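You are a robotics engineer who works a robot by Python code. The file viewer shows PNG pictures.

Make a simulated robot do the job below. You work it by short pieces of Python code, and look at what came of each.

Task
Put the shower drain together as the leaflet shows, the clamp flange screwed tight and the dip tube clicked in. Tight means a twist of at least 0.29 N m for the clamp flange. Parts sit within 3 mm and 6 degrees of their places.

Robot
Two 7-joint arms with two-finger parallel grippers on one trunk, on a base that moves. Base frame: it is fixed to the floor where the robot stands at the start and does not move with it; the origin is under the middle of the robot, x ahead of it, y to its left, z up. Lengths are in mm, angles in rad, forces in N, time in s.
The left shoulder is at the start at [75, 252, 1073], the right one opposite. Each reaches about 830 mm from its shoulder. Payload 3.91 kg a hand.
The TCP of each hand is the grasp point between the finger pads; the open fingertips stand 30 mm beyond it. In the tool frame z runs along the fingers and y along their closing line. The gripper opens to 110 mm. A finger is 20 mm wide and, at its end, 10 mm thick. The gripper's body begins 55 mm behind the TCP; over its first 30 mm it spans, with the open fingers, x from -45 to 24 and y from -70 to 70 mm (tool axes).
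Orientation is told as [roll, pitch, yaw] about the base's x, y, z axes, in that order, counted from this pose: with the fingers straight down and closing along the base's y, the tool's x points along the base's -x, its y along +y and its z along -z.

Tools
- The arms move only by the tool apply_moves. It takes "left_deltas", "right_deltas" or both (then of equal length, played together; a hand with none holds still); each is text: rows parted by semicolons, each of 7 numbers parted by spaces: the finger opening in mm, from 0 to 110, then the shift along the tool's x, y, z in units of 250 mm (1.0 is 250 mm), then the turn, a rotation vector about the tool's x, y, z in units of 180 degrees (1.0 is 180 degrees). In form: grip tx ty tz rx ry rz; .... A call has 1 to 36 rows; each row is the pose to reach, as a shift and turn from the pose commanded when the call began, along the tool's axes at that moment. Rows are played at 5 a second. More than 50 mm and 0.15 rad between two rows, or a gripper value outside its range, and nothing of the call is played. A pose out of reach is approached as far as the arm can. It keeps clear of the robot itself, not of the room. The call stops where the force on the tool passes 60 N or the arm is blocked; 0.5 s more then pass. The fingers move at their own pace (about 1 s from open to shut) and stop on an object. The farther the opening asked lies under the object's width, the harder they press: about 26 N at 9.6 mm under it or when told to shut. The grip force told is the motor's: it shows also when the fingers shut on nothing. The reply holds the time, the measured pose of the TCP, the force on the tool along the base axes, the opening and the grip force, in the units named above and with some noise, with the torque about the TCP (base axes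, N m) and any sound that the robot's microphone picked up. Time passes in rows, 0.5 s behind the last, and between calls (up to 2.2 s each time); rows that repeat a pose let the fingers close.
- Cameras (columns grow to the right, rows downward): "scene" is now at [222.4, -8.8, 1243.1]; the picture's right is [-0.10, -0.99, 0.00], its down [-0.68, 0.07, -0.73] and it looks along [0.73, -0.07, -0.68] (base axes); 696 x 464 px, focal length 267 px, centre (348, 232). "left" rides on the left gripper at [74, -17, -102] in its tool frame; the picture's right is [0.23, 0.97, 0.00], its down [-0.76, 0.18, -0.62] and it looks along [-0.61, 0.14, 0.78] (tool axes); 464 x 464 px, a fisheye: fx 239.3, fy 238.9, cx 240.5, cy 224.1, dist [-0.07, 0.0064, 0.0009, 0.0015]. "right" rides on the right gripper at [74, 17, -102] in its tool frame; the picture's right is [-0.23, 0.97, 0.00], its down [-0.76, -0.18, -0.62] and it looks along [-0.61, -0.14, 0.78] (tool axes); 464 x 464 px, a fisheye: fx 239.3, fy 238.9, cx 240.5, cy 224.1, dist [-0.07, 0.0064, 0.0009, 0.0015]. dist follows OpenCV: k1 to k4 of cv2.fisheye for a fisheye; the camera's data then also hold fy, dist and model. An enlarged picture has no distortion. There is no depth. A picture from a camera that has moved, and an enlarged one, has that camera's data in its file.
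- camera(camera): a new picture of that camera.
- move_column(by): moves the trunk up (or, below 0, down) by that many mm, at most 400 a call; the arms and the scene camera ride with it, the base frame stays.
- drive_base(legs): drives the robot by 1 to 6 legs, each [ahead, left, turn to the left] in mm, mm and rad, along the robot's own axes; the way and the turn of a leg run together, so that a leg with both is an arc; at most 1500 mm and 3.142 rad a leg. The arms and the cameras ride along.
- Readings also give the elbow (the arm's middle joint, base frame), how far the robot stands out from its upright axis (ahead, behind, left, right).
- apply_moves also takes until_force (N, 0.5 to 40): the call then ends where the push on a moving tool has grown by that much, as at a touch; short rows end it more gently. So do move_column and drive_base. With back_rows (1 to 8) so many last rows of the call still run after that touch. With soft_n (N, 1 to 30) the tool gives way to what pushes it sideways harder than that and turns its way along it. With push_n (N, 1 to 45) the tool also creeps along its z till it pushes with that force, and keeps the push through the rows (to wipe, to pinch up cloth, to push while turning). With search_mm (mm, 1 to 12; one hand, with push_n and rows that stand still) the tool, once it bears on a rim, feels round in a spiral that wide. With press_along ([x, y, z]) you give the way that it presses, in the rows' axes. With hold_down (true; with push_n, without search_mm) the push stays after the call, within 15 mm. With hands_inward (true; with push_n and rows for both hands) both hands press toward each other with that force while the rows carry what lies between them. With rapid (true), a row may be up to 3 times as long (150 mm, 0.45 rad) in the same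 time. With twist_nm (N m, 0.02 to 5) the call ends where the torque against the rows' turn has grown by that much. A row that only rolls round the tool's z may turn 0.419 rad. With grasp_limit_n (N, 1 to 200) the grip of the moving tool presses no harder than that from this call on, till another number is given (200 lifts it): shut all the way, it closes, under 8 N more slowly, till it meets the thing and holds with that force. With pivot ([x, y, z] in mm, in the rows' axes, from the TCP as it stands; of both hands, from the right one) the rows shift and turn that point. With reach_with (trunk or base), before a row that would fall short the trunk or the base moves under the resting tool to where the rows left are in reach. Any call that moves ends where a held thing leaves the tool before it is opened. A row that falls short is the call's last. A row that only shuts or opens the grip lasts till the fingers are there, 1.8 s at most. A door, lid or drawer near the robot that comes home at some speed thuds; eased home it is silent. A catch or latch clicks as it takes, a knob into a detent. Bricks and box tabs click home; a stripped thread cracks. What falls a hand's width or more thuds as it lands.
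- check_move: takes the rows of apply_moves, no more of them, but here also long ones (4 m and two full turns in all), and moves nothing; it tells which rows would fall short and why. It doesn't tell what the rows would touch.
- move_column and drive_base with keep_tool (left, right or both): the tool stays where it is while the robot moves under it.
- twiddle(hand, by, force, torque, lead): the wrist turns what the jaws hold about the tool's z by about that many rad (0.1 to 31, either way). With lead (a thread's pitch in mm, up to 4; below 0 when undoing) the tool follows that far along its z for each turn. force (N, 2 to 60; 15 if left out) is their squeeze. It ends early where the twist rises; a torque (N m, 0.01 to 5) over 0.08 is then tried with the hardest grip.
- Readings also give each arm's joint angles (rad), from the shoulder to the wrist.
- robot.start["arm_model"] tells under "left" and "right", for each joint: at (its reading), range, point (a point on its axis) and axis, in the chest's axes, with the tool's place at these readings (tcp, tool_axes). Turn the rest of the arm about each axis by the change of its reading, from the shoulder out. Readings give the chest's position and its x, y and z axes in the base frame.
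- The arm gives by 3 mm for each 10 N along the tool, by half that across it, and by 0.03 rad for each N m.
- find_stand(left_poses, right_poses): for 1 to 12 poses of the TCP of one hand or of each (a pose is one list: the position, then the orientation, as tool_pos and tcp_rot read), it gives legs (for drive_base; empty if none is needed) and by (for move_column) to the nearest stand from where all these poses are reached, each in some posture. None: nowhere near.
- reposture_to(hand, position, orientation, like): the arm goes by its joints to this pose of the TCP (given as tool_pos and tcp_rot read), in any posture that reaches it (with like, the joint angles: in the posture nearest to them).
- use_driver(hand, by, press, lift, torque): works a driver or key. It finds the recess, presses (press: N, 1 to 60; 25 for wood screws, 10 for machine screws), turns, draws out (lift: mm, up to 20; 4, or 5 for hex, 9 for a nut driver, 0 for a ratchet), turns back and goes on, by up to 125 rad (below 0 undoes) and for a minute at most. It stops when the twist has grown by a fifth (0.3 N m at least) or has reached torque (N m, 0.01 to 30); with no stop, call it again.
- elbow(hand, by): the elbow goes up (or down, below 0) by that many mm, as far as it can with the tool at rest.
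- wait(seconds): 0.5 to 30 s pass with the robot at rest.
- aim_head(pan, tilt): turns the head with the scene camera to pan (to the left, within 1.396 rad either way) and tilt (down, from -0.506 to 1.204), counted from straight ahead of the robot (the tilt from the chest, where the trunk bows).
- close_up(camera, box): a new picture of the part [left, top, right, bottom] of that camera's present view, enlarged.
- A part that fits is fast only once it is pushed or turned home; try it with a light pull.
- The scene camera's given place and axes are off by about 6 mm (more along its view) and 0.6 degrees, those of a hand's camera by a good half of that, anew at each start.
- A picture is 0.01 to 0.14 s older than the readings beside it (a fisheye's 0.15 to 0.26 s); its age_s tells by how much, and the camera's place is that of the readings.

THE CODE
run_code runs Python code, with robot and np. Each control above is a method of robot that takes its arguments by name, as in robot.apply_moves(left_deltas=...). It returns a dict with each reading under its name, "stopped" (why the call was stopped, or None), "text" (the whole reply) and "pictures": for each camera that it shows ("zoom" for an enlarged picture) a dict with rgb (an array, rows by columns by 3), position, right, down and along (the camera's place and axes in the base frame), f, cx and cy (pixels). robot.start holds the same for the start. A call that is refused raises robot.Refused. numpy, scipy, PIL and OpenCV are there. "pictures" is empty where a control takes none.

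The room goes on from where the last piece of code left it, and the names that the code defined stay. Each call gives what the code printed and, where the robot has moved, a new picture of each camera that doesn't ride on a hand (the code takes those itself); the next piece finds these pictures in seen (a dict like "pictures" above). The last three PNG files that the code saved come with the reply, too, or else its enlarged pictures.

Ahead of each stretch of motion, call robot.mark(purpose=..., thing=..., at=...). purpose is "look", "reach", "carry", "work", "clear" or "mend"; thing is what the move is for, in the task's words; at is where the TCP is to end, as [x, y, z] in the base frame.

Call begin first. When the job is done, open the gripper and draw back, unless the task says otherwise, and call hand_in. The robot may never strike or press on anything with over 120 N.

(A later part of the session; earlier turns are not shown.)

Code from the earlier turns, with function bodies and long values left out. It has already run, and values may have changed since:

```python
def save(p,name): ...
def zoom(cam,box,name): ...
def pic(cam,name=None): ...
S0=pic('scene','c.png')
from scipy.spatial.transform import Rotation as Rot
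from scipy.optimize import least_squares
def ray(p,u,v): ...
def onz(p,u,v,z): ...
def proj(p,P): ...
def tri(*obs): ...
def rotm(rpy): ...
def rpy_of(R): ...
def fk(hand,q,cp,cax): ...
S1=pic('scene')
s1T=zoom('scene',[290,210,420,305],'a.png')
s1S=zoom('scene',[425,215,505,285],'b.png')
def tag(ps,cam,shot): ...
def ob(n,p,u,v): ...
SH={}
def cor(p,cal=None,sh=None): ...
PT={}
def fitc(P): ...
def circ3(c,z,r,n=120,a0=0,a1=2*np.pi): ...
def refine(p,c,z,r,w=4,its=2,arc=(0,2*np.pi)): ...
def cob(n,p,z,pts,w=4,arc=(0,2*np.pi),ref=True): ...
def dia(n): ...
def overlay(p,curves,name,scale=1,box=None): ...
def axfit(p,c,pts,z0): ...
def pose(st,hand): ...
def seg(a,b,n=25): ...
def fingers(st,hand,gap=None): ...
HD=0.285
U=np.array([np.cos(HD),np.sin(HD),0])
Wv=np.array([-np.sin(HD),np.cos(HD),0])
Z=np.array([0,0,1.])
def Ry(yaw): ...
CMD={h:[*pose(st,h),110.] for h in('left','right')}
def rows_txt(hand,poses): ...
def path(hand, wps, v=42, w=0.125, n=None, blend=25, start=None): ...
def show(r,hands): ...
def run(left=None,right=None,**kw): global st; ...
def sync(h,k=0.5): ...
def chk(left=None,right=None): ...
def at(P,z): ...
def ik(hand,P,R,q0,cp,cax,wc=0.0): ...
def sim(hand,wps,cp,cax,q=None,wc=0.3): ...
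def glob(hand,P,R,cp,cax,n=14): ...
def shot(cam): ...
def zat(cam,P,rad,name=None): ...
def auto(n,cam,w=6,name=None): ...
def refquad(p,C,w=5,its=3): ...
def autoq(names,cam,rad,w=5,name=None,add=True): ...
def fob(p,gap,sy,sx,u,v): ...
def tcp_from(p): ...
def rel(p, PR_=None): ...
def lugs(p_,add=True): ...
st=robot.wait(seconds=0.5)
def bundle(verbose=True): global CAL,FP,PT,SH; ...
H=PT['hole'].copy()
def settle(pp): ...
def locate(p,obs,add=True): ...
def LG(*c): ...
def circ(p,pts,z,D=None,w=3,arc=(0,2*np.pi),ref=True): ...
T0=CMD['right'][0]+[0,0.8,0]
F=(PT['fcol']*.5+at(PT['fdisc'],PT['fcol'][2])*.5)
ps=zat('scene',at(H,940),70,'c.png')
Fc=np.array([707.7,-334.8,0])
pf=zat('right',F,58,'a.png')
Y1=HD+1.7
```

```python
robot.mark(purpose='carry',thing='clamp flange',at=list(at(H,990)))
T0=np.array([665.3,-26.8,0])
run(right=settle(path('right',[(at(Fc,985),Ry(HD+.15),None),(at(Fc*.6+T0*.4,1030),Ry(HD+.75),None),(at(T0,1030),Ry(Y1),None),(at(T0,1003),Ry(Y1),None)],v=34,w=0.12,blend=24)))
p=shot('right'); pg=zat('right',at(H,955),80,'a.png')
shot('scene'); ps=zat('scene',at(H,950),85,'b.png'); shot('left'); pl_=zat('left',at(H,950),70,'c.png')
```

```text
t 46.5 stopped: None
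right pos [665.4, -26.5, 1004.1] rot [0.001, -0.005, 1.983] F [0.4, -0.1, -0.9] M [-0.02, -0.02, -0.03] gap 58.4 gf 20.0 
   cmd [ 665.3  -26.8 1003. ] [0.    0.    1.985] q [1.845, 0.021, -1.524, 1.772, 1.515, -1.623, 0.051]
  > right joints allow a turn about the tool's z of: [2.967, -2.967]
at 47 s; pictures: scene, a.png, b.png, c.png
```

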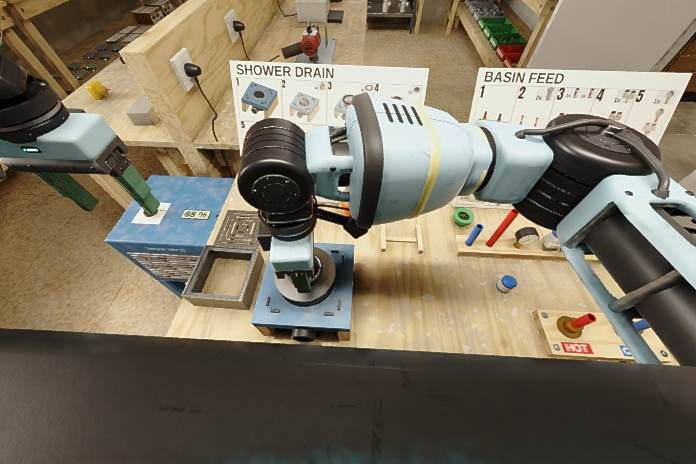

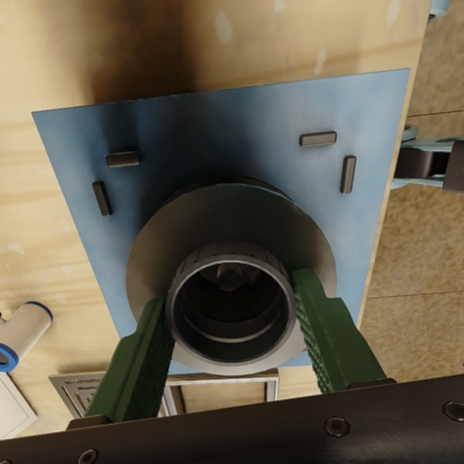

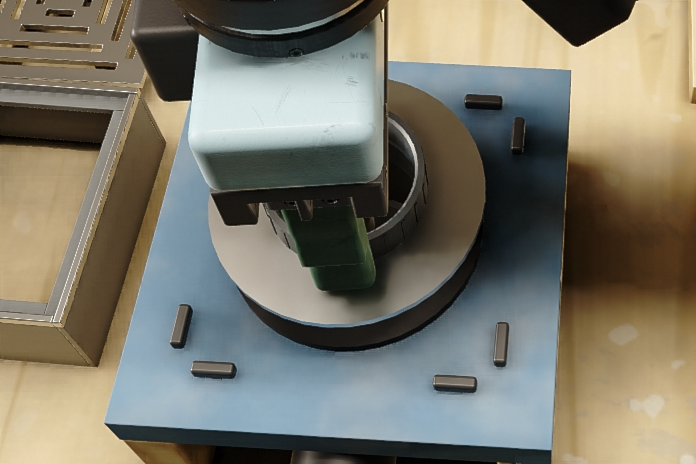

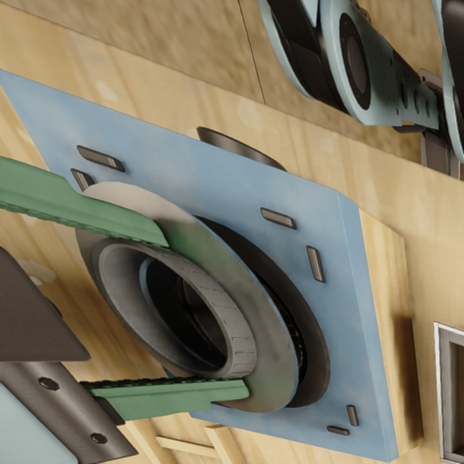

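```python
locate(pg,{**LG(None,None,(349,174),(318,139),(122,159),(101,198)),'pFR':(31,112),'pNR':(410,69)})
locate(ps,LG((181,325),(213,369),(455,382),(501,343),(518,134),(483,101)))
locate(pl_,LG((315,265),(277,218),(97,158),None,None,None,(337,431),(352,416)))
zd=970
a=circ(pg,[(126,285),(145,226),(228,183),(310,216),(337,280),(235,376)],zd,102.6,w=2)
b=circ(ps,[(208,205),(240,290),(340,324),(440,287),(485,190),(440,102)],zd,102.6,w=2)
c=circ(pl_,[(110,181),(190,216),(270,295),(296,370),(260,412),(100,290)],zd,102.6,w=2)
print(tri(a,b,c),H)
a=circ(pg,[(166,312),(230,254),(297,308),(232,367)],986,59.4,w=2)
c=circ(pl_,[(92,256),(112,239),(190,282),(231,360),(215,377),(130,327)],986,59.4,w=2)
print(tri(a,c))
```

```text
R16 shift [ 0.2  0.9 -2.2] rms 0.44 tcp [ 665.5  -27.6 1005.8] [ 0.002 -0.005  1.987]
S10 shift [ 0.3 -0.4 -1.7] rms 0.26 
L6 shift [-0.1  0.4  0.7] rms 0.26 tcp [ 623.6  225.2 1109.4] [-0.004 -0.002  0.289]
R16 at z [665.1 -25.6 970. ] D 104.6 e 0.12 by size [665.4 -27.  972.6]
S10 at z [665.7 -27.6 970. ] D 102.9 e 0.2 by size [665.2 -28.1 971.3]
L6 at z [665.4 -28.7 970. ] D 103.0 e 0.23 by size [665.  -27.9 970.9]
(array([665.084, -27.398, 971.591]), [0.9, 0.7, 0.4]) [665.791 -27.978 940.312]
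R16 at z [665.2 -25.3 986. ] D 60.8 e 0.04 by size [665.5 -27.  988.7]
L6 at z [666.3 -30.5 986. ] D 57.8 e 0.18 by size [669.3 -36.8 979.7]
(array([665.227, -27.394, 989.03 ]), [0.4, 0.4])
at 47 s; pictures: none, as the robot has not moved
```

```python
CMD['right'][0][2]=1004.3
T0=CMD['right'][0]+[.5,-.5,0]
run(right=[(at(T0,z),Ry(Y1),45) for z in(999,995,992,989,986,983,980,977)],until_force=4)
shot('scene'); ps=zat('scene',at(H,950),85,'b.png'); shot('left'); pl_=zat('left',at(H,950),70,'c.png')
```

```text
t 48.2 stopped: stopped in row 6 (right hand): the force on the tool changed by as much as was asked; the commanded pose now lies on the row's line, as far along as the tool got
right pos [665.6, -27.5, 989.6] rot [0.001, 0.003, 1.982] F [0.1, -0.7, -0.4] M [0.02, 0.02, 0.02] gap 58.4 gf 19.9 
   cmd [665.6 -27.5 989.6] [0.001 0.003 1.982] q [1.822, 0.019, -1.548, 1.765, 1.487, -1.611, 0.049]
  > right joints allow a turn about the tool's z of: [2.967, -2.967]
  > stopped in row 6 (right hand): the force on the tool changed by as much as was asked; the commanded pose now lies on the row's line, as far along as the tool got
at 48 s; pictures: scene, b.png, c.png
```

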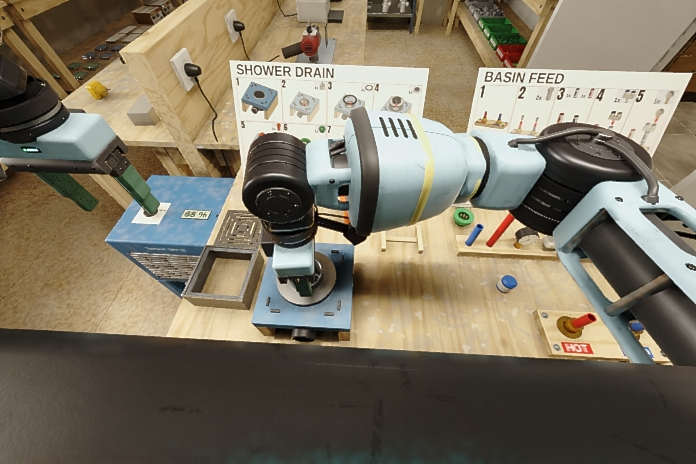

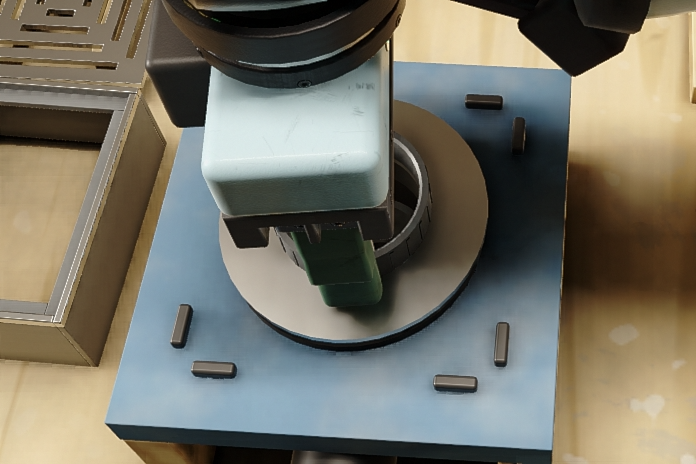

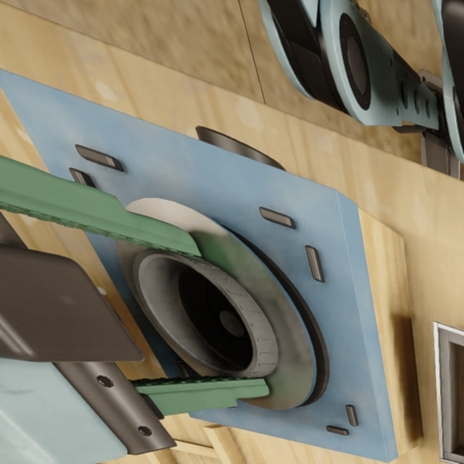

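```python
LS=LG((181,325),(213,369),(455,382),(501,343),(518,134),(483,101))
def disc(z0):
    shot('scene'); ps=zat('scene',at(H,950),85,'b.png'); SH[ps['shot']]=SH['S10']
    c,r_,e=refine(ps,H,z0,51.3,2.5,3,arc=(HD+2.2,HD+5.8)); o=cor(ps)['position']; C=at(c,z0); d=C-o
    t=((H-o)[:2]@d[:2])/(d[:2]@d[:2]); print('disc',C.round(1),'D',round(2*r_,1),round(e,2),'on axis',(o+t*d).round(1),ps['position'])
    return ps
ps=disc(956.5)
CMD['right']=[at(T0,989.6),Ry(Y1),45.]
robot.mark(purpose='work',thing='clamp flange',at=list(at(H,982)))
P0=CMD['right'][0]
run(right=[(P0,Ry(Y1-a),45) for a in(0,.1,.35,.65,.95,1.25,1.55,1.85,2.15,2.45,2.65,2.7)],push_n=6,twist_nm=0.3)
ps=disc(955.5); shot('left'); pl_=zat('left',at(H,950),70,'c.png')
```

```text
disc [664.8 -29.  956.5] D 101.5 0.17 on axis [665.9 -28.1 953.9] [ 497.3 -155.7 1363.4]
t 51.0 stopped: None
right pos [664.4, -26.3, 987.2] rot [0.0, 0.003, -0.709] F [-3.5, 3.6, 4.3] M [0.09, 0.04, 0.04] gap 58.4 gf 19.9 
   cmd [664.4 -26.3 987.2] [ 0.     0.003 -0.709] q [1.662, 0.003, -1.405, 1.766, 1.351, -1.772, 2.717]
  > right joints allow a turn about the tool's z of: [0.349, -5.76]
disc [665.8 -28.3 955.5] D 102.1 0.08 on axis [666.  -28.2 955.1] [ 496.8 -155.4 1363.5]
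at 51 s; pictures: scene, b.png, c.png
```

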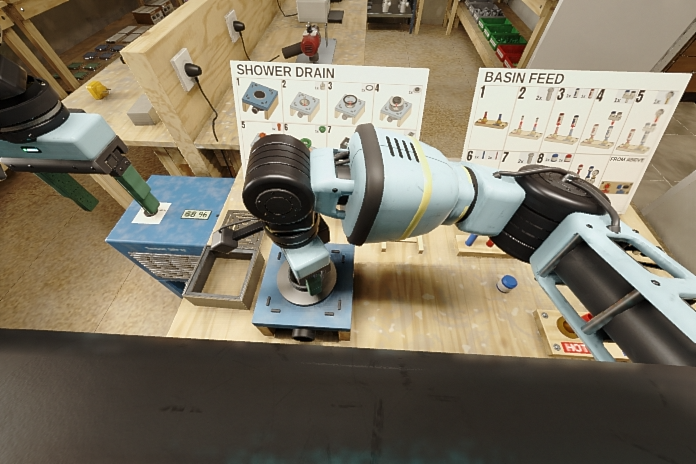

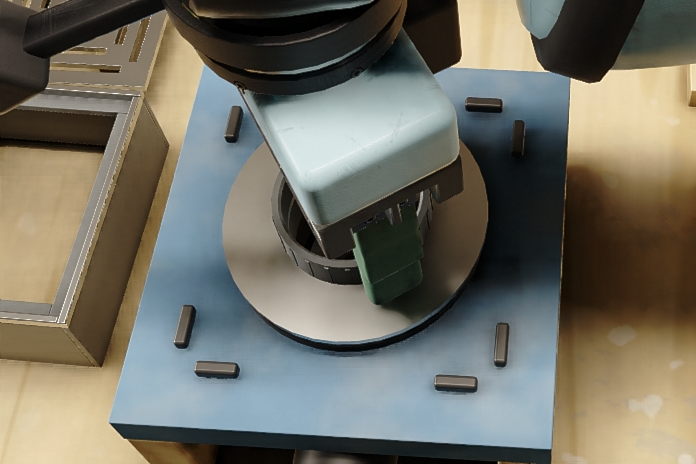

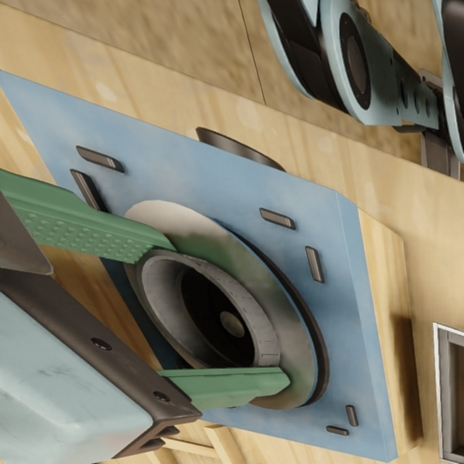

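```python
def standfit(obs_list):
    # shift and turn of the stand from sightings; the cameras keep their last known offsets
    def f(x):
        Rz=Rot.from_euler('z',x[2]).as_matrix(); r=[]
        for p_,obs in obs_list:
            q=cor(p_)
            for n,uv in obs.items():
                o,d=ray(q,*uv); r.append(np.cross(Rz@(PT[n]-H0)+H0+[x[0],x[1],0]-o,d))
        return np.ravel(r)
    so=least_squares(f,np.zeros(3)); print('stand moved',so.x.round(4),'rms',np.sqrt((so.fun**2).mean()*3).round(2)); return so.x
H0=H.copy(); SH[pl_['shot']]=SH['L6']
x=standfit([(ps,LG((185,325),(216,369),(456,382),(501,343),(518,136),(483,103),None,(233,122))),(pl_,LG((314,264),(275,218),(94,157),(84,190),None,None,(337,431),(351,415)))])
tl=np.radians(52)
RH=Rot.from_rotvec(-tl*U).as_matrix()@Ry(HD-np.pi/2); print(RH[:,2],RH[:,2]@Wv,RH[:,0])
tip=at(H,939.4)+70*Wv+[x[0],x[1],0]; PH=tip-RH@[10,0,30]; print(PH)
cp=np.array(st['chest position']); cax=st['chest axes']
sim('left',[(PH+60*Z+50*Wv,RH),(PH,RH)],cp,cax)
pl=path('left',[(PH+50*Z+35*Wv,RH,90),(PH+8*Z,RH,90)],v=36); print(len(pl))
for P,R,g in pl:
    pts=np.array([[74,-17,-102],[10,55,30],[10,-55,30],[-45,75,-55],[-45,-75,-55]])@R.T+P
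    print(P.round(0),'cam z',pts[0,2].round(0),'tips z',pts[1:3,2].round(0),'r',np.linalg.norm((pts-H)[:,:2],axis=1).round(0),pts[3:,2].round(0))
chk(left=pl)
```

```text
stand moved [ 0.059 -0.45   0.002] rms 0.53
[ 0.222 -0.756 -0.616] -0.788010753606722 [-0.173  0.591 -0.788]
[641.253  55.527 965.75 ]
[ 627.  104. 1026.] [ 1.61  1.39 -1.44  2.24  2.18 -0.87 -1.04] err 0.0 elbow [ 311.  384. 1176.]
[641.  56. 966.] [ 1.5   1.23 -1.51  2.23  1.96 -0.7  -0.94] err 0.0 elbow [ 356.  379. 1145.]
18
[ 622.  223. 1108.] cam z 1210.0 tips z [1077. 1079.] r [244. 309. 199. 337. 192.] [1163. 1165.]
[ 622.  216. 1103.] cam z 1202.0 tips z [1070. 1075.] r [248. 302. 192. 329. 181.] [1157. 1164.]
[ 623.  207. 1097.] cam z 1191.0 tips z [1061. 1071.] r [253. 291. 183. 318. 168.] [1150. 1163.]
[ 624.  197. 1090.] cam z 1180.0 tips z [1053. 1066.] r [258. 280. 174. 306. 158.] [1142. 1161.]
[ 624.  188. 1084.] cam z 1168.0 tips z [1044. 1061.] r [263. 268. 166. 294. 149.] [1136. 1158.]
[ 625.  178. 1077.] cam z 1155.0 tips z [1037. 1055.] r [267. 255. 159. 282. 142.] [1129. 1155.]
[ 626.  169. 1071.] cam z 1141.0 tips z [1030. 1050.] r [270. 242. 153. 270. 138.] [1123. 1151.]
[ 626.  159. 1064.] cam z 1127.0 tips z [1023. 1044.] r [272. 229. 147. 257. 136.] [1118. 1146.]
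[ 627.  150. 1058.] cam z 1113.0 tips z [1017. 1037.] r [273. 215. 142. 244. 136.] [1112. 1140.]
[ 628.  140. 1051.] cam z 1098.0 tips z [1011. 1031.] r [273. 200. 137. 231. 137.] [1107. 1134.]
[ 628.  131. 1045.] cam z 1084.0 tips z [1006. 1024.] r [271. 186. 133. 217. 140.] [1103. 1127.]
[ 629.  122. 1038.] cam z 1069.0 tips z [1002. 1017.] r [269. 171. 130. 204. 144.] [1098. 1119.]
[ 630.  112. 1032.] cam z 1054.0 tips z [ 998. 1009.] r [264. 155. 126. 190. 148.] [1094. 1110.]
[ 630.  103. 1025.] cam z 1040.0 tips z [ 994. 1001.] r [259. 140. 123. 176. 152.] [1090. 1100.]
[ 631.   93. 1018.] cam z 1025.0 tips z [990. 992.] r [251. 124. 119. 162. 155.] [1086. 1089.]
[ 635.   77. 1000.] cam z 1004.0 tips z [974. 974.] r [235. 107. 107. 145. 145.] [1069. 1069.]
[640.  61. 980.] cam z 985.0 tips z [954. 954.] r [219.  93.  93. 131. 132.] [1050. 1050.]
[641.  56. 974.] cam z 978.0 tips z [947. 947.] r [214.  89.  89. 127. 127.] [1043. 1043.]
every row is in reach
at 51 s; pictures: scene
```

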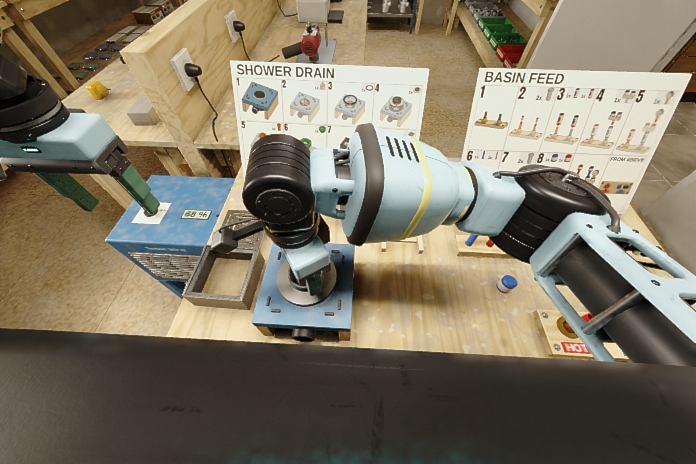

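```python
CMD['left'][0]=np.array([623.4,225.3,1110.]); CMD['left'][1]=rotm([-0.003,-0.0015,0.288])
robot.mark(purpose='reach',thing='drain stand',at=list(PH))
run(left=path('left',[(PH+36*Z+70*Wv,RH,90),(PH+7*Z,RH,90)],v=36))
shot('scene'); ps=zat('scene',at(H,960)+60*Wv,130,'b.png')
```

```text
t 56.0 stopped: None
left pos [639.4, 56.0, 974.2] rot [0.006, -0.908, -1.292] F [0.9, -0.3, -0.5] M [0.0, 0.05, -0.01] gap 89.8 gf 0.1 
   cmd [641.3  55.5 972.7] [ 0.    -0.908 -1.286] q [1.576, 1.246, -1.567, 2.243, 1.988, -0.689, -0.944]
  > left joints allow a turn about the tool's z of: [2.094, -4.363]
at 56 s; pictures: scene, b.png
```

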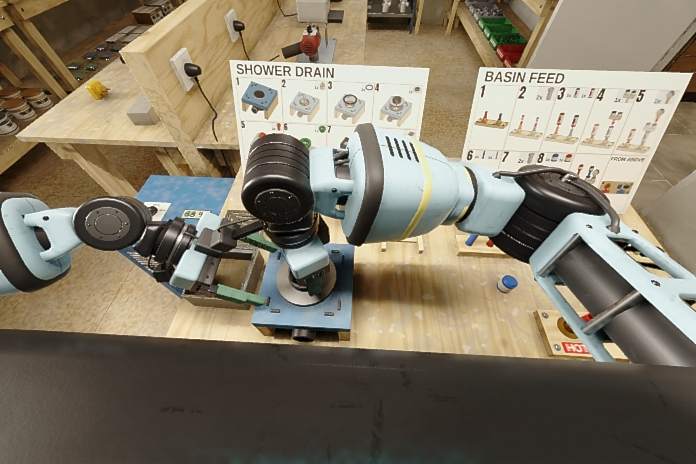

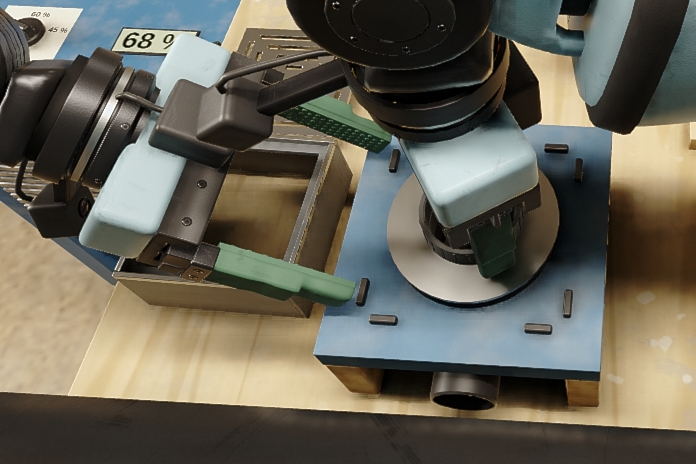

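```python
robot.mark(purpose='work',thing='drain stand',at=list(PH))
run(left=[(PH+3*Z,RH,90)]+[(PH+2*Z,RH,90)]*3,push_n=18,press_along=[float(v) for v in RH.T@(-Z)],hold_down=True)
show(st,['right'])
ps=disc(955)
```

```text
t 57.0 stopped: None
left pos [639.0, 57.8, 964.9] rot [0.0, -0.923, -1.287] F [-2.9, 4.2, 17.9] M [-0.28, 0.13, -0.08] gap 90.3 gf 1.0 
   cmd [639.   57.8 964.9] [-0.    -0.923 -1.287] q [1.545, 1.243, -1.564, 2.225, 2.009, -0.677, -0.988]
  > left_mean force: [-3.13, 3.34, 21.72]
  > right_mean force: [-1.15, 3.82, 5.13]
  > left joints allow a turn about the tool's z of: [2.094, -4.538]
t 57.0 stopped: None
right pos [664.4, -26.3, 987.2] rot [0.0, 0.001, -0.711] F [-0.7, 3.5, 5.5] M [0.06, 0.0, 0.02] gap 58.4 gf 20.0 
   cmd [664.4 -26.3 987.2] [ 0.     0.003 -0.709] q [1.665, 0.003, -1.403, 1.765, 1.353, -1.775, 2.717]
  > left_mean force: [-3.13, 3.34, 21.72]
  > right_mean force: [-1.15, 3.82, 5.13]
  > left joints allow a turn about the tool's z of: [2.094, -4.538]
disc [666.1 -28.  955. ] D 102.2 0.07 on axis [665.9 -28.1 955.4] [ 496.3 -155.4 1362.7]
at 57 s; pictures: scene, b.png
```

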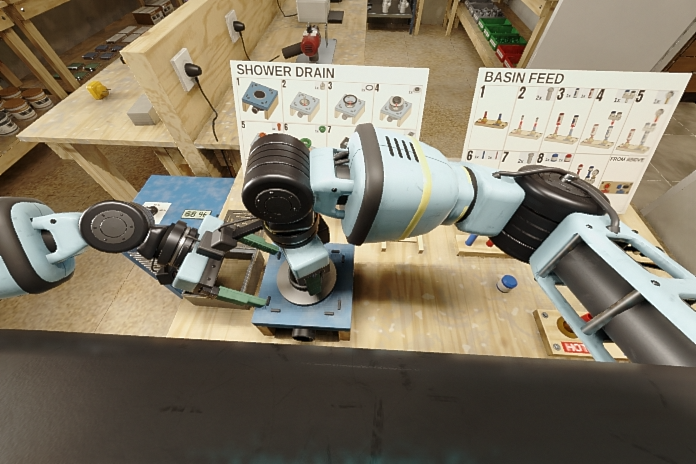

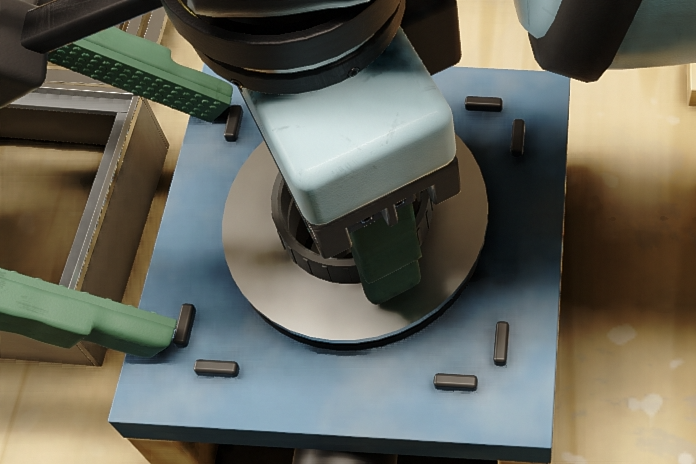

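```python
robot.mark(purpose='work',thing='clamp flange',at=list(at(H,982)))
st=robot.twiddle(hand='right',by=6.3,force=12,torque=0.42,lead=3)
CMD['right']=[*pose(st,'right'),st['right_finger_gap']]; show(st,['left','right'])
ps=disc(952); shot('left'); pl_=zat('left',at(H,950),70,'c.png')
```

```text
t 74.2 stopped: None
left pos [639.0, 57.7, 964.9] rot [0.0, -0.921, -1.287] F [-4.1, 3.9, 17.8] M [-0.24, 0.2, -0.09] gap 90.3 gf 1.3 
   cmd [639.   57.8 964.9] [-0.    -0.923 -1.287] q [1.546, 1.244, -1.566, 2.227, 2.004, -0.679, -0.983]
right pos [665.1, -26.1, 985.8] rot [0.001, 0.002, -0.714] F [-0.1, 0.0, -0.4] M [0.02, 0.01, -0.01] gap 73.6 gf 0.0 
   cmd [665.1 -26.1 985.8] [ 0.001  0.002 -0.714] q [1.422, -0.063, -1.192, 1.763, 1.115, -2.019, 2.625]
  > left_mean force: [-4.1, 3.74, 17.51]
  > right_mean force: [-0.67, -0.72, -0.59]
  > fingers rolled: 6.283
  > strokes: 3
disc [666.1 -27.9 952. ] D 102.3 0.02 on axis [665.9 -28.1 952.6] [ 496.8 -155.6 1362.6]
at 74 s; pictures: scene, b.png, c.png
```

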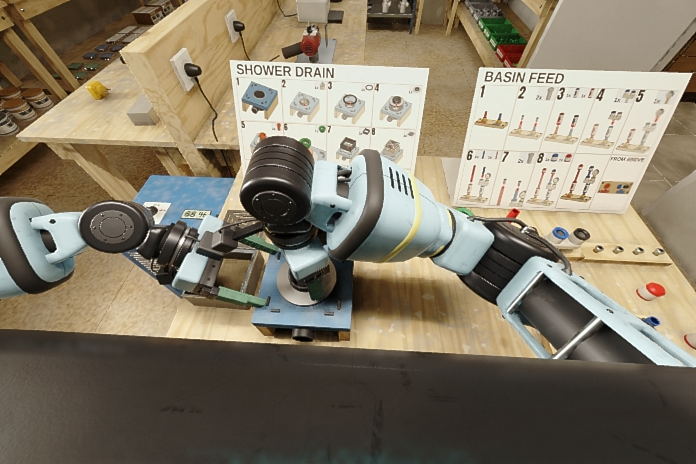

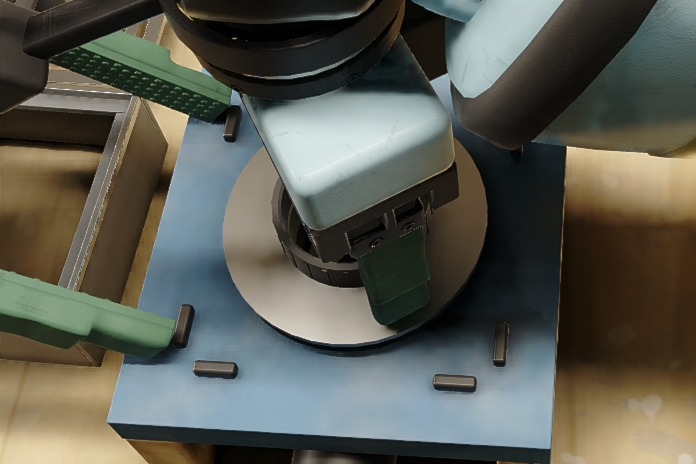

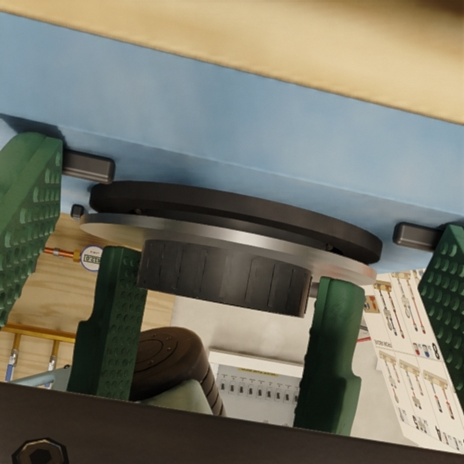

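```python
print(st['right_elbow'])
st=robot.elbow(hand='right',by=130); show(st,['left','right']); print(st['right_elbow'])
assert st['left_force'][2]>10
st=robot.twiddle(hand='right',by=12.5,force=12,torque=0.42,lead=3)
CMD['right']=[*pose(st,'right'),st['right_finger_gap']]; show(st,['left','right']); print(st['right_elbow'])
ps=disc(949); shot('left'); pl_=zat('left',at(H,950),70,'c.png')
```

```text
[733.4, -303.7, 1051.0]
t 75.6 stopped: None
left pos [639.0, 57.7, 964.9] rot [0.0, -0.921, -1.287] F [-4.2, 3.8, 18.1] M [-0.29, 0.19, -0.04] gap 90.3 gf 0.9 
   cmd [639.   57.8 964.9] [-0.    -0.923 -1.287] q [1.548, 1.244, -1.564, 2.227, 2.005, -0.679, -0.983]
right pos [664.8, -26.0, 985.6] rot [0.002, 0.0, -0.712] F [0.4, 0.0, -0.3] M [0.02, 0.02, 0.0] gap 73.6 gf 0.1 
   cmd [665.1 -26.1 985.8] [ 0.001  0.002 -0.714] q [1.883, 0.016, -1.611, 1.765, 1.531, -1.534, 2.751]
[778.6, -314.7, 1185.9]
t 116.5 stopped: the twist at the wrist rose to the torque asked for
left pos [639.0, 57.7, 964.9] rot [0.0, -0.921, -1.287] F [-5.0, 2.6, 17.8] M [-0.3, 0.19, -0.08] gap 90.3 gf 1.1 
   cmd [639.   57.8 964.9] [-0.    -0.923 -1.287] q [1.548, 1.244, -1.564, 2.229, 2.004, -0.679, -0.981]
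right pos [666.0, -26.8, 981.0] rot [0.001, 0.001, 2.687] F [0.7, 0.4, -0.7] M [-0.02, -0.01, -0.01] gap 73.7 gf 0.0 
   cmd [666.  -26.8 981. ] [0.001 0.001 2.687] q [1.67, 0.007, -1.426, 1.761, 1.353, -1.754, -0.682]
  > left_mean force: [-4.17, 3.69, 17.67]
  > right_mean force: [-0.29, -0.6, -0.41]
  > fingers rolled: 10.158
  > strokes: 7
  > stopped: the twist at the wrist rose to the torque asked for
[765.5, -313.1, 1121.5]
disc [665.3 -28.3 949. ] D 101.9 0.06 on axis [665.8 -28.  947.9] [ 497.1 -155.5 1362.1]
at 117 s; pictures: scene, b.png, c.png
```

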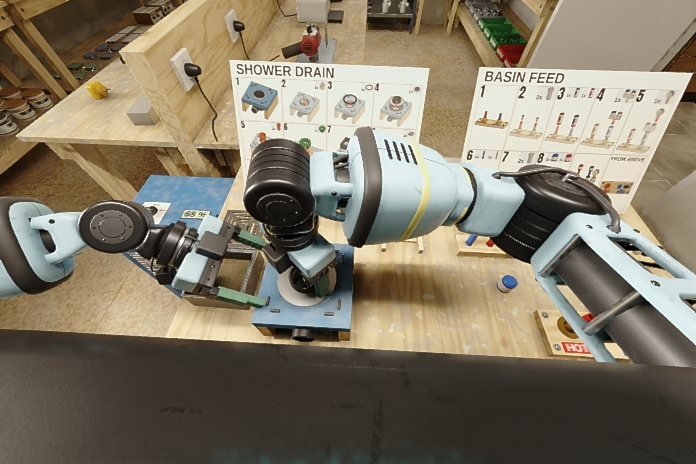

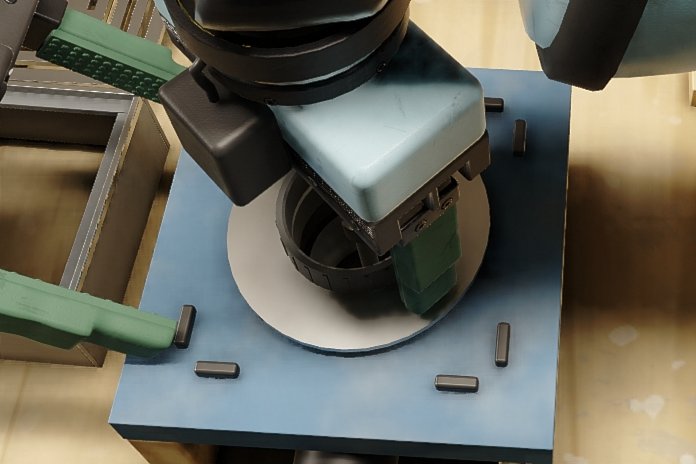

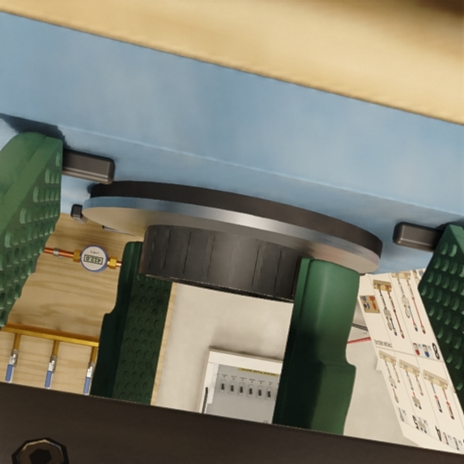

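```python
X,e=tri((cor(S0),355,47),(cor(S1),385,79)); print('leaflet top',X,X@U,e, 'foot',onz(cor(s1T),498,146,860)@U,'tube',PT['tube']@U)
X,e=tri((cor(S0),386,43),(cor(S1),440,76)); print('leaflet2 top',X,X@U,e,'foot',onz(cor(s1S),152,122,860)@U,'strainer',PT['strain']@U)
T=PT['tube'].copy(); Y2=HD+0.5; P0=CMD['right'][0].copy()
CMD['right'][1]=Ry(2.687)
robot.mark(purpose='reach',thing='dip tube',at=list(at(T,965.5)))
run(right=settle(path('right',[(at(P0,1025),Ry(2.687-.1),76),(at(T,1030)-25*U,Ry(Y2),82),(at(T,992),Ry(Y2),82)],v=36,w=0.135,blend=22)))
p=shot('right'); pt=zat('right',T,55); overlay(pt,fingers(st,'right')+[circ3(T,T[2],29.2,60)],'a.png',1.5)
c,r_,e=refine(rel(pt),T,T[2],29.2,9,3); o=cor(rel(pt))['position']; print(c,2*r_,e,o+(at(c,T[2])-o)*29.15/r_,tcp_from(pt)[0]); print(dia('tube'))
shot('scene'); ps=zat('scene',at(H,950),75,'b.png')
```

```text
leaflet top [1099.462 -121.034 1124.372] 1021.0821425533396 [0.8, 0.8] foot 880.4059053382204 tube 828.7180562364223
leaflet2 top [1145.694 -218.329 1124.911] 1038.0935918273335 [1.0, 1.0] foot 890.0105251787655 strainer 843.6810264141513
t 120.6 stopped: None
right pos [874.2, -38.7, 990.9] rot [0.001, -0.002, 0.791] F [-0.4, -0.1, 0.7] M [0.02, 0.01, -0.05] gap 82.7 gf 0.0 
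   cmd [875.3 -40.2 992. ] [0.    0.    0.785] q [1.761, 0.068, -1.365, 1.154, 1.353, -1.682, 0.557]
  > right joints allow a turn about the tool's z of: [2.443, -3.491]
[876.13  -39.897] 58.43831708187044 0.06406066128232268 [875.98  -39.993 946.017] [875.773 -39.038 991.536]
{'S1': np.float64(58.0), 'R1': np.float64(58.1)}
at 121 s; pictures: scene, a.png, b.png
```

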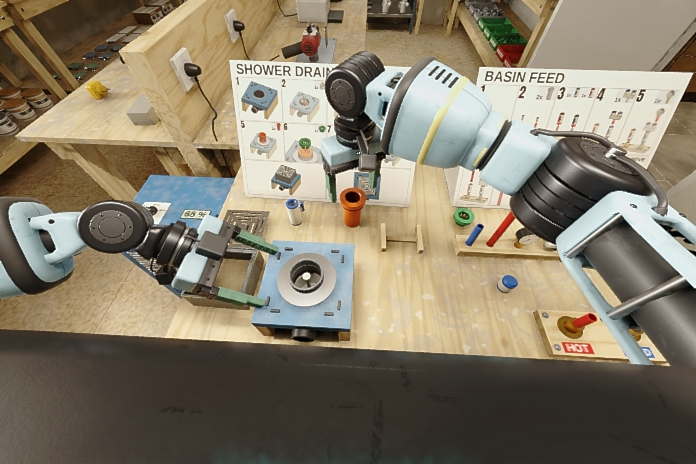

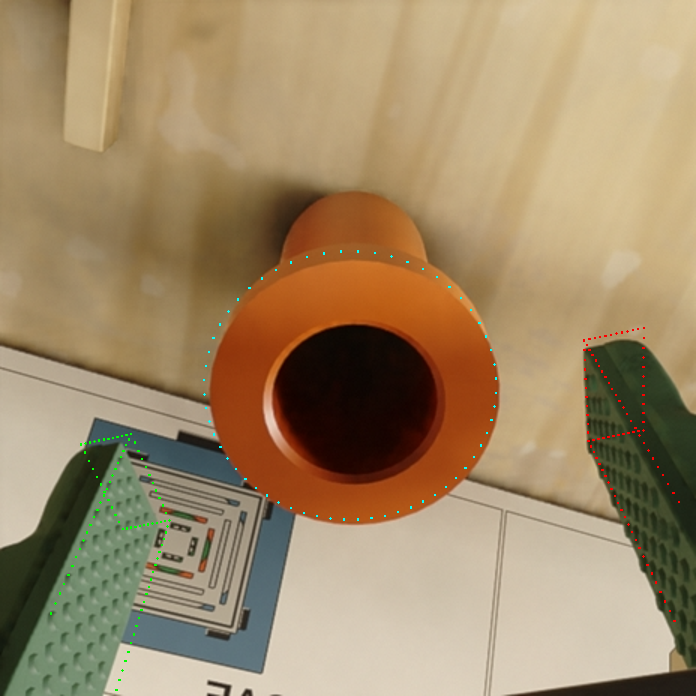

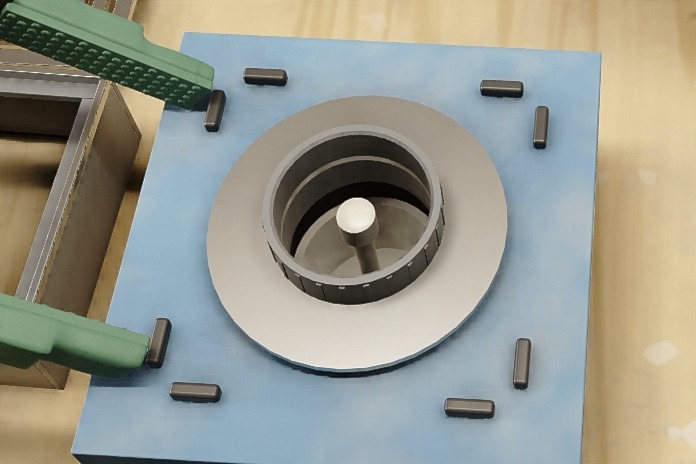

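```python
Tc=np.array([876.,-40,0])
run(right=[(at(Tc,z),Ry(Y2),g) for z,g in((983,78),(974,73),(966,68))],until_force=4)
assert not st['stopped']
run(right=[(at(Tc,966),Ry(Y2),44)],grasp_limit_n=200)
p=shot('right'); pt=zat('right',T,50,'a.png'); c,r_,e=refine(rel(pt),Tc,946,29.2,6,3); print(c,2*r_,e)
assert 55<st['right_finger_gap']<60 and np.linalg.norm(c-Tc[:2])<2.5
robot.mark(purpose='carry',thing='dip tube',at=list(at(H,997)))
T0=np.array([665.5,-27.3,0])
pp=settle(path('right',[(at(Tc,1040),None,None),(at(Tc*.7+T0*.3,1092),None,None),(at(T0,1094),None,None),(at(T0,1080),None,None)],v=34,blend=22))
chk(right=pp); run(right=pp)
p=shot('right'); pg=zat('right',at(H,985),85,'a.png')
shot('scene'); ps=zat('scene',at(H,975),90,'b.png'); shot('left'); pl_=zat('left',at(H,970),60,'c.png')
```

```text
t 122.0 stopped: None
right pos [874.5, -38.5, 965.5] rot [0.0, -0.002, 0.791] F [0.2, -0.4, -0.2] M [0.02, 0.02, -0.02] gap 67.7 gf 0.0 
   cmd [876. -40. 966.] [0.    0.    0.785] q [1.731, 0.068, -1.403, 1.143, 1.342, -1.634, 0.552]
  > right joints allow a turn about the tool's z of: [2.443, -3.491]
t 123.5 stopped: None
right pos [874.5, -38.3, 965.3] rot [0.001, 0.0, 0.789] F [-0.5, 0.4, 1.1] M [0.0, 0.01, 0.01] gap 56.9 gf 26.1 
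   cmd [876. -40. 966.] [0.    0.    0.785] q [1.733, 0.066, -1.403, 1.141, 1.342, -1.634, 0.55]
  > left_mean force: [-4.02, 3.53, 17.49]
  > right_mean force: [0.11, 0.14, 0.3]
  > right joints allow a turn about the tool's z of: [2.443, -3.491]
[876.    -40.211] 57.96386325795684 0.05247015564014745
every row is in reach
t 126.1 stopped: None
right pos [665.9, -26.2, 1077.7] rot [0.001, 0.0, 0.789] F [-0.2, -0.6, -0.8] M [0.03, -0.01, 0.0] gap 56.9 gf 26.1 
   cmd [ 665.5  -27.3 1080. ] [0.    0.    0.785] q [1.955, 0.003, -1.398, 1.742, 1.641, -1.735, 1.244]
  > right joints allow a turn about the tool's z of: [1.745, -4.189]
at 126 s; pictures: scene, a.png, b.png, c.png
```

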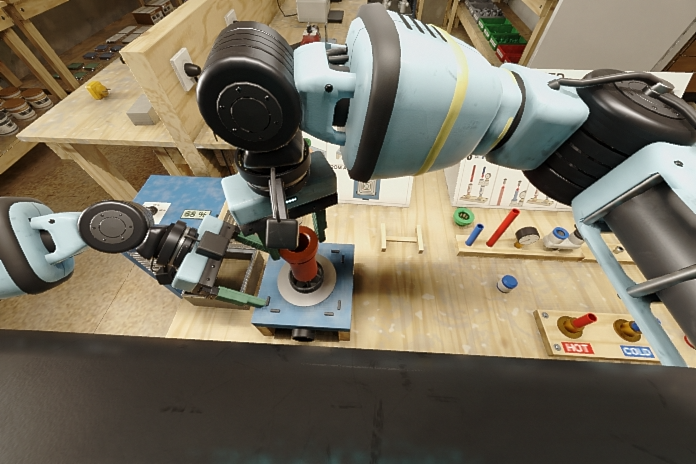

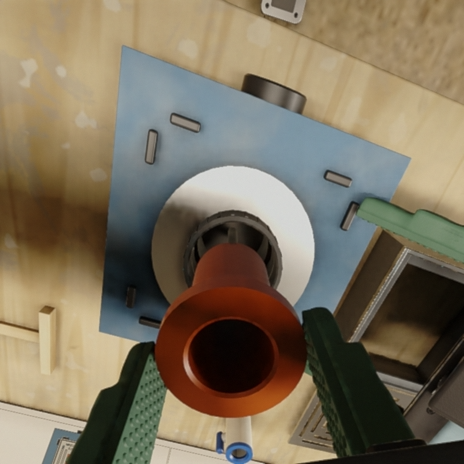

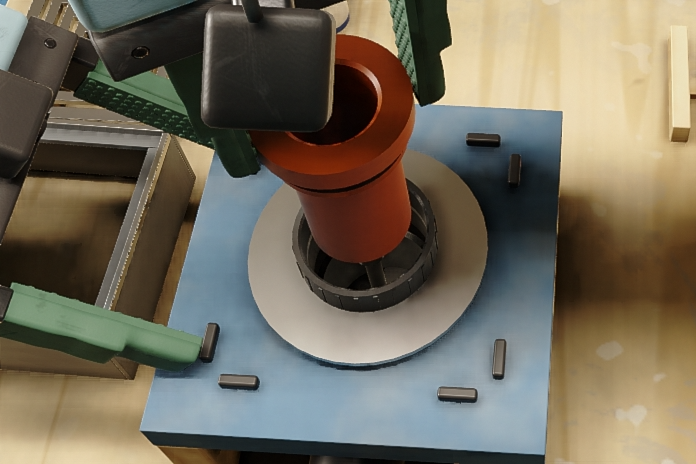

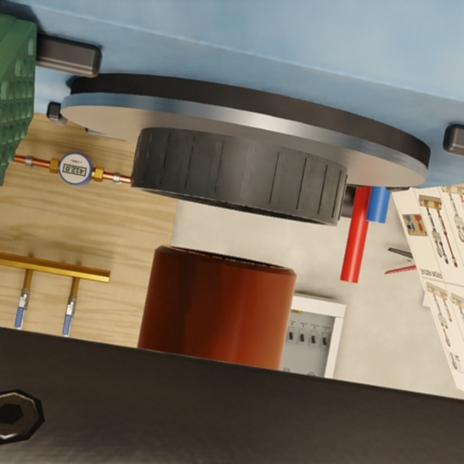

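```python
locate(pg,{**LG((350,216),(338,179),(185,123),(152,146),(130,297)),'pFR':(99,331),'pNR':(122,45),'pNL':(411,158)},add=False)
locate(ps,LG((210,342),(238,381),(457,394),(499,358),(514,168),(483,138)),add=False)
a=circ(pg,[(151,255),(175,193),(232,167),(295,196),(315,255)],948,102.4,w=2,arc=(Y2+1.7,Y2+4.6))
b=circ(ps,[(248,265),(280,335),(360,362),(450,325),(487,250),(450,170)],948,102.4,w=2,arc=(HD+1.6,HD+5.8))
a=circ(pg,[(155,345),(180,302),(232,287),(307,345),(235,417),(175,395)],1059,58.1,w=2)
b=circ(ps,[(250,135),(280,165),(330,175),(390,148),(415,95),(385,50)],1059,58.1,w=2)
print(tri(a,b))
b=circ(ps,[(313,232),(330,256),(362,263),(395,252),(410,222)],974,41.3,ref=False)
a=circ(pg,[(197,268),(210,250),(232,243),(255,251),(267,270)],974,41.3,ref=False)
print(tri(b,(cor(pl_),225.5,260)))
```

```text
R19 shift [-1.7  2.4 -4.5] rms 0.36 tcp [ 667.2  -27.9 1083.7] [-0.003 -0.     0.794]
S19 shift [ 0.2 -0.4 -1.3] rms 0.38 
R19 at z [665.8 -28.3 948. ] D 101.9 e 0.04 by size [666.1 -28.1 946.8]
S19 at z [665.6 -28.  948. ] D 101.9 e 0.05 by size [666.4 -27.4 946. ]
R19 at z [ 669.7  -26.6 1059. ] D 60.1 e 0.01 by size [ 667.5  -28.  1063.2]
S19 at z [ 666.5  -27.6 1059. ] D 58.0 e 0.06 by size [ 666.9  -27.2 1058.3]
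(array([ 674.431,  -22.514, 1047.167]), [1.3, 1.3])
S19 at z [665.9 -28.5 974. ] D 40.0 e 0.05 by size [671.2 -24.2 961.5]
R19 at z [668.8 -26.8 974. ] D 42.3 e 0.03 by size [667.3 -27.7 978.7]
(array([664.26 , -29.841, 978.157]), [0.2, 0.2])
at 126 s; pictures: none, as the robot has not moved
```

```python
CMD['right'][0][2]=1079.0
T0=CMD['right'][0]+[-.9,-.5,0]
run(right=[(at(T0,z),Ry(Y2),44) for z in(1068,1045,1022,1012,1007,1003,999,996,993)],until_force=6)
shot('left'); pl_=zat('left',at(H,965),50,'c.png')
```

```text
t 130.1 stopped: None
right pos [663.0, -27.0, 995.4] rot [0.001, -0.002, 0.789] F [1.8, 1.3, 2.6] M [0.02, -0.04, 0.04] gap 56.9 gf 26.4 
   cmd [664.6 -27.8 993. ] [0.    0.    0.785] q [1.833, 0.019, -1.536, 1.772, 1.494, -1.62, 1.248]
  > right joints allow a turn about the tool's z of: [1.745, -4.189]
at 130 s; pictures: scene, c.png
```

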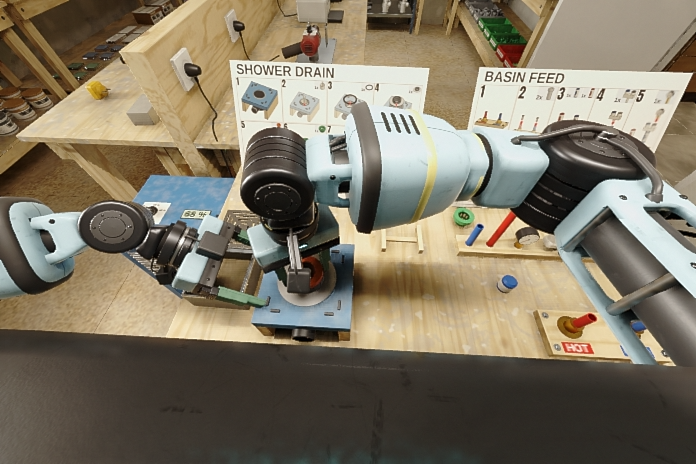

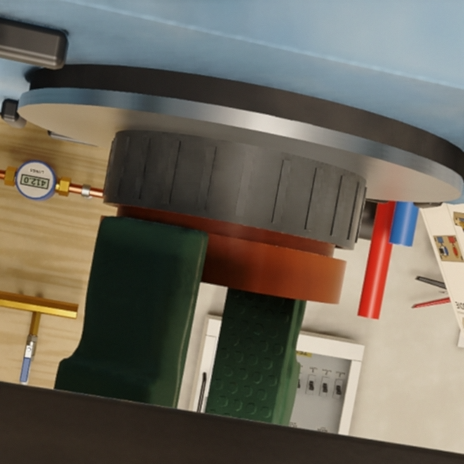

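```python
robot.mark(purpose='work',thing='dip tube',at=list(at(H,991)))
P0=CMD['right'][0]+[.3,.2,0]
run(right=[(P0,Ry(Y2),44)]*5,push_n=25)
shot('left'); pl_=zat('left',at(H,965),45,'c.png')
```

```text
t 131.3 stopped: None
right pos [665.0, -26.1, 994.2] rot [0.002, -0.004, 0.79] F [2.8, -3.4, 22.9] M [-0.07, -0.06, -0.01] gap 57.2 gf 26.1 
   cmd [665.  -26.1 994.2] [ 0.002 -0.004  0.79 ] q [1.829, 0.017, -1.536, 1.766, 1.489, -1.618, 1.243]
  > left_mean force: [-2.86, 5.18, 17.99]
  > right_mean force: [2.32, -2.43, 22.43]
  > right joints allow a turn about the tool's z of: [1.745, -4.189]
at 131 s; pictures: scene, c.png
```

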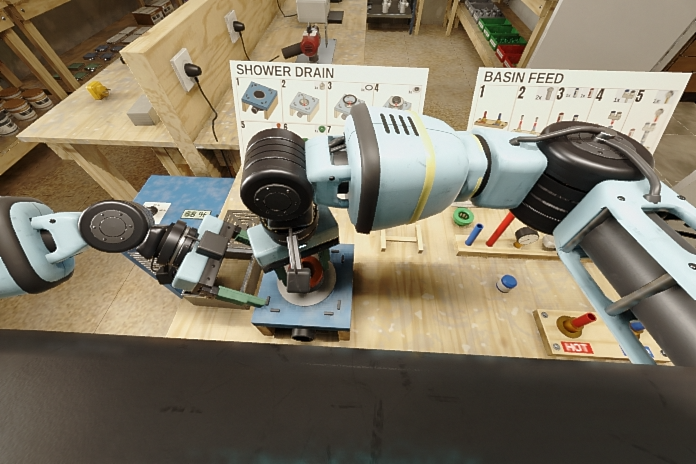

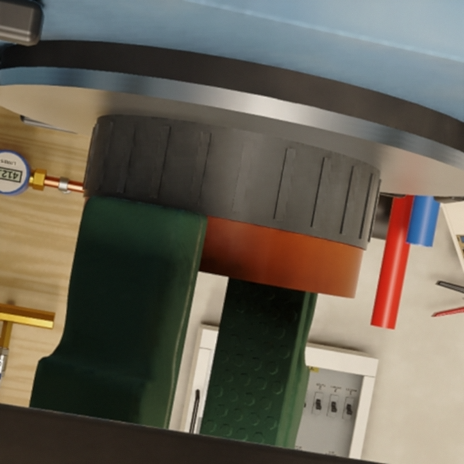

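```python
print(st['text']); print([k for k in st])
zat('left',at(H,965)+18*U+22*Wv,16,'a.png'); zat('left',at(H,965)-18*U+22*Wv,16,'b.png')
shot('right'); zat('right',at(H,970),48,'c.png')
```

```text
time: 131.3
left_tool_pos: [639.0, 57.7, 964.9]
left_tcp_rot: [0.001, -0.918, -1.286]
left_force: [-2.8, 4.3, 18.0]
left_mean force: [-2.86, 5.18, 17.99]
left_still pressing with: 18
left_moment: [-0.23, 0.22, -0.08]
left_finger_gap: 90.3
left_grip_force: 1.0
left_joint angles: [1.546, 1.244, -1.564, 2.225, 2.007, -0.681, -0.984]
left_elbow: [354.7, 379.6, 1148.3]
right_tool_pos: [665.0, -26.1, 994.2]
right_tcp_rot: [0.002, -0.004, 0.79]
right_force: [2.8, -3.4, 22.9]
right_mean force: [2.32, -2.43, 22.43]
right_moment: [-0.07, -0.06, -0.01]
right_finger_gap: 57.2
right_grip_force: 26.1
right_joint angles: [1.829, 0.017, -1.536, 1.766, 1.489, -1.618, 1.243]
right_elbow: [777.2, -317.5, 1168.6]
right joints allow a turn about the tool's z of: [1.745, -4.189]
trunk travel left (down, up): [-455.0, 59.0]
robot x, y, heading: [352.4, -205.5, 0.288]
stands out: [435.0, 280.0, 624.0, 310.0]
chest position: [373.4, -196.5, 1206.3]
chest axes: [[0.9028, 0.2678, -0.3366], [-0.2843, 0.9587, 0.0003], [0.3228, 0.0954, 0.9416]]
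head pan, tilt: [0.051, 0.949]
['stopped', 'text', 'time', 'left_tool_pos', 'left_tcp_rot', 'left_force', 'left_mean force', 'left_still pressing with', 'left_moment', 'left_finger_gap', 'left_grip_force', 'left_joint angles', 'left_elbow', 'right_tool_pos', 'right_tcp_rot', 'right_force', 'right_mean force', 'right_moment', 'right_finger_gap', 'right_grip_force', 'right_joint angles', 'right_elbow', "right joints allow a turn about the tool's z of", 'trunk travel left (down, up)', 'robot x, y, heading', 'stands out', 'chest position', 'chest axes', 'head pan, tilt', 'pictures']
at 131 s; pictures: a.png, b.png, c.png
```

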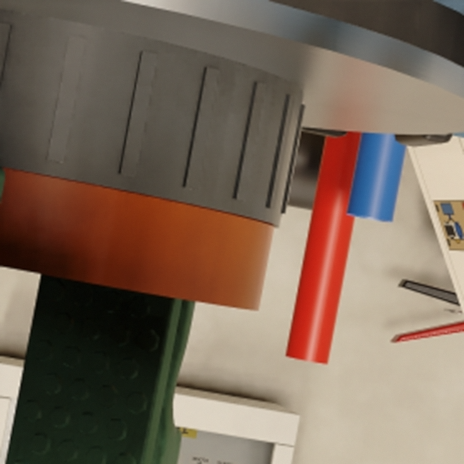

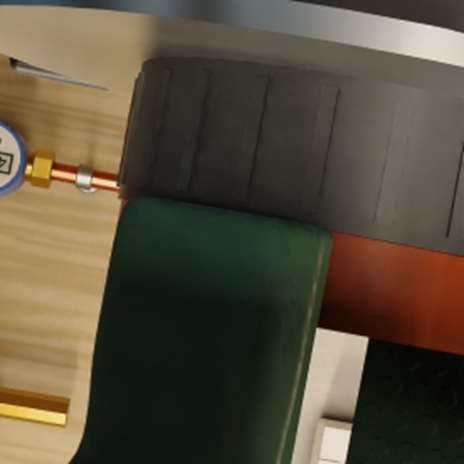

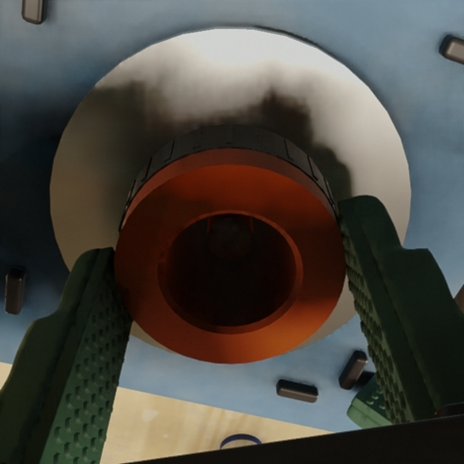

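```python
P0,R_=CMD['right'][:2]
run(right=[(P0+[0,0,z],R_,44) for z in(3,6,7.5,8.3,8.3,8.3)])
shot('left'); pl_=zat('left',at(H,965),45,'c.png')
```

```text
t 132.6 stopped: None
right pos [664.6, -27.2, 993.2] rot [0.001, -0.003, 0.789] F [1.2, -0.3, 3.5] M [-0.02, -0.04, 0.02] gap 57.0 gf 25.9 
   cmd [ 665.   -26.1 1002.5] [ 0.002 -0.004  0.79 ] q [1.829, 0.017, -1.536, 1.77, 1.492, -1.62, 1.246]
  > left_mean force: [-3.95, 3.23, 16.43]
  > right_mean force: [0.38, -0.17, 2.68]
  > right joints allow a turn about the tool's z of: [1.745, -4.189]
at 133 s; pictures: scene, c.png
```

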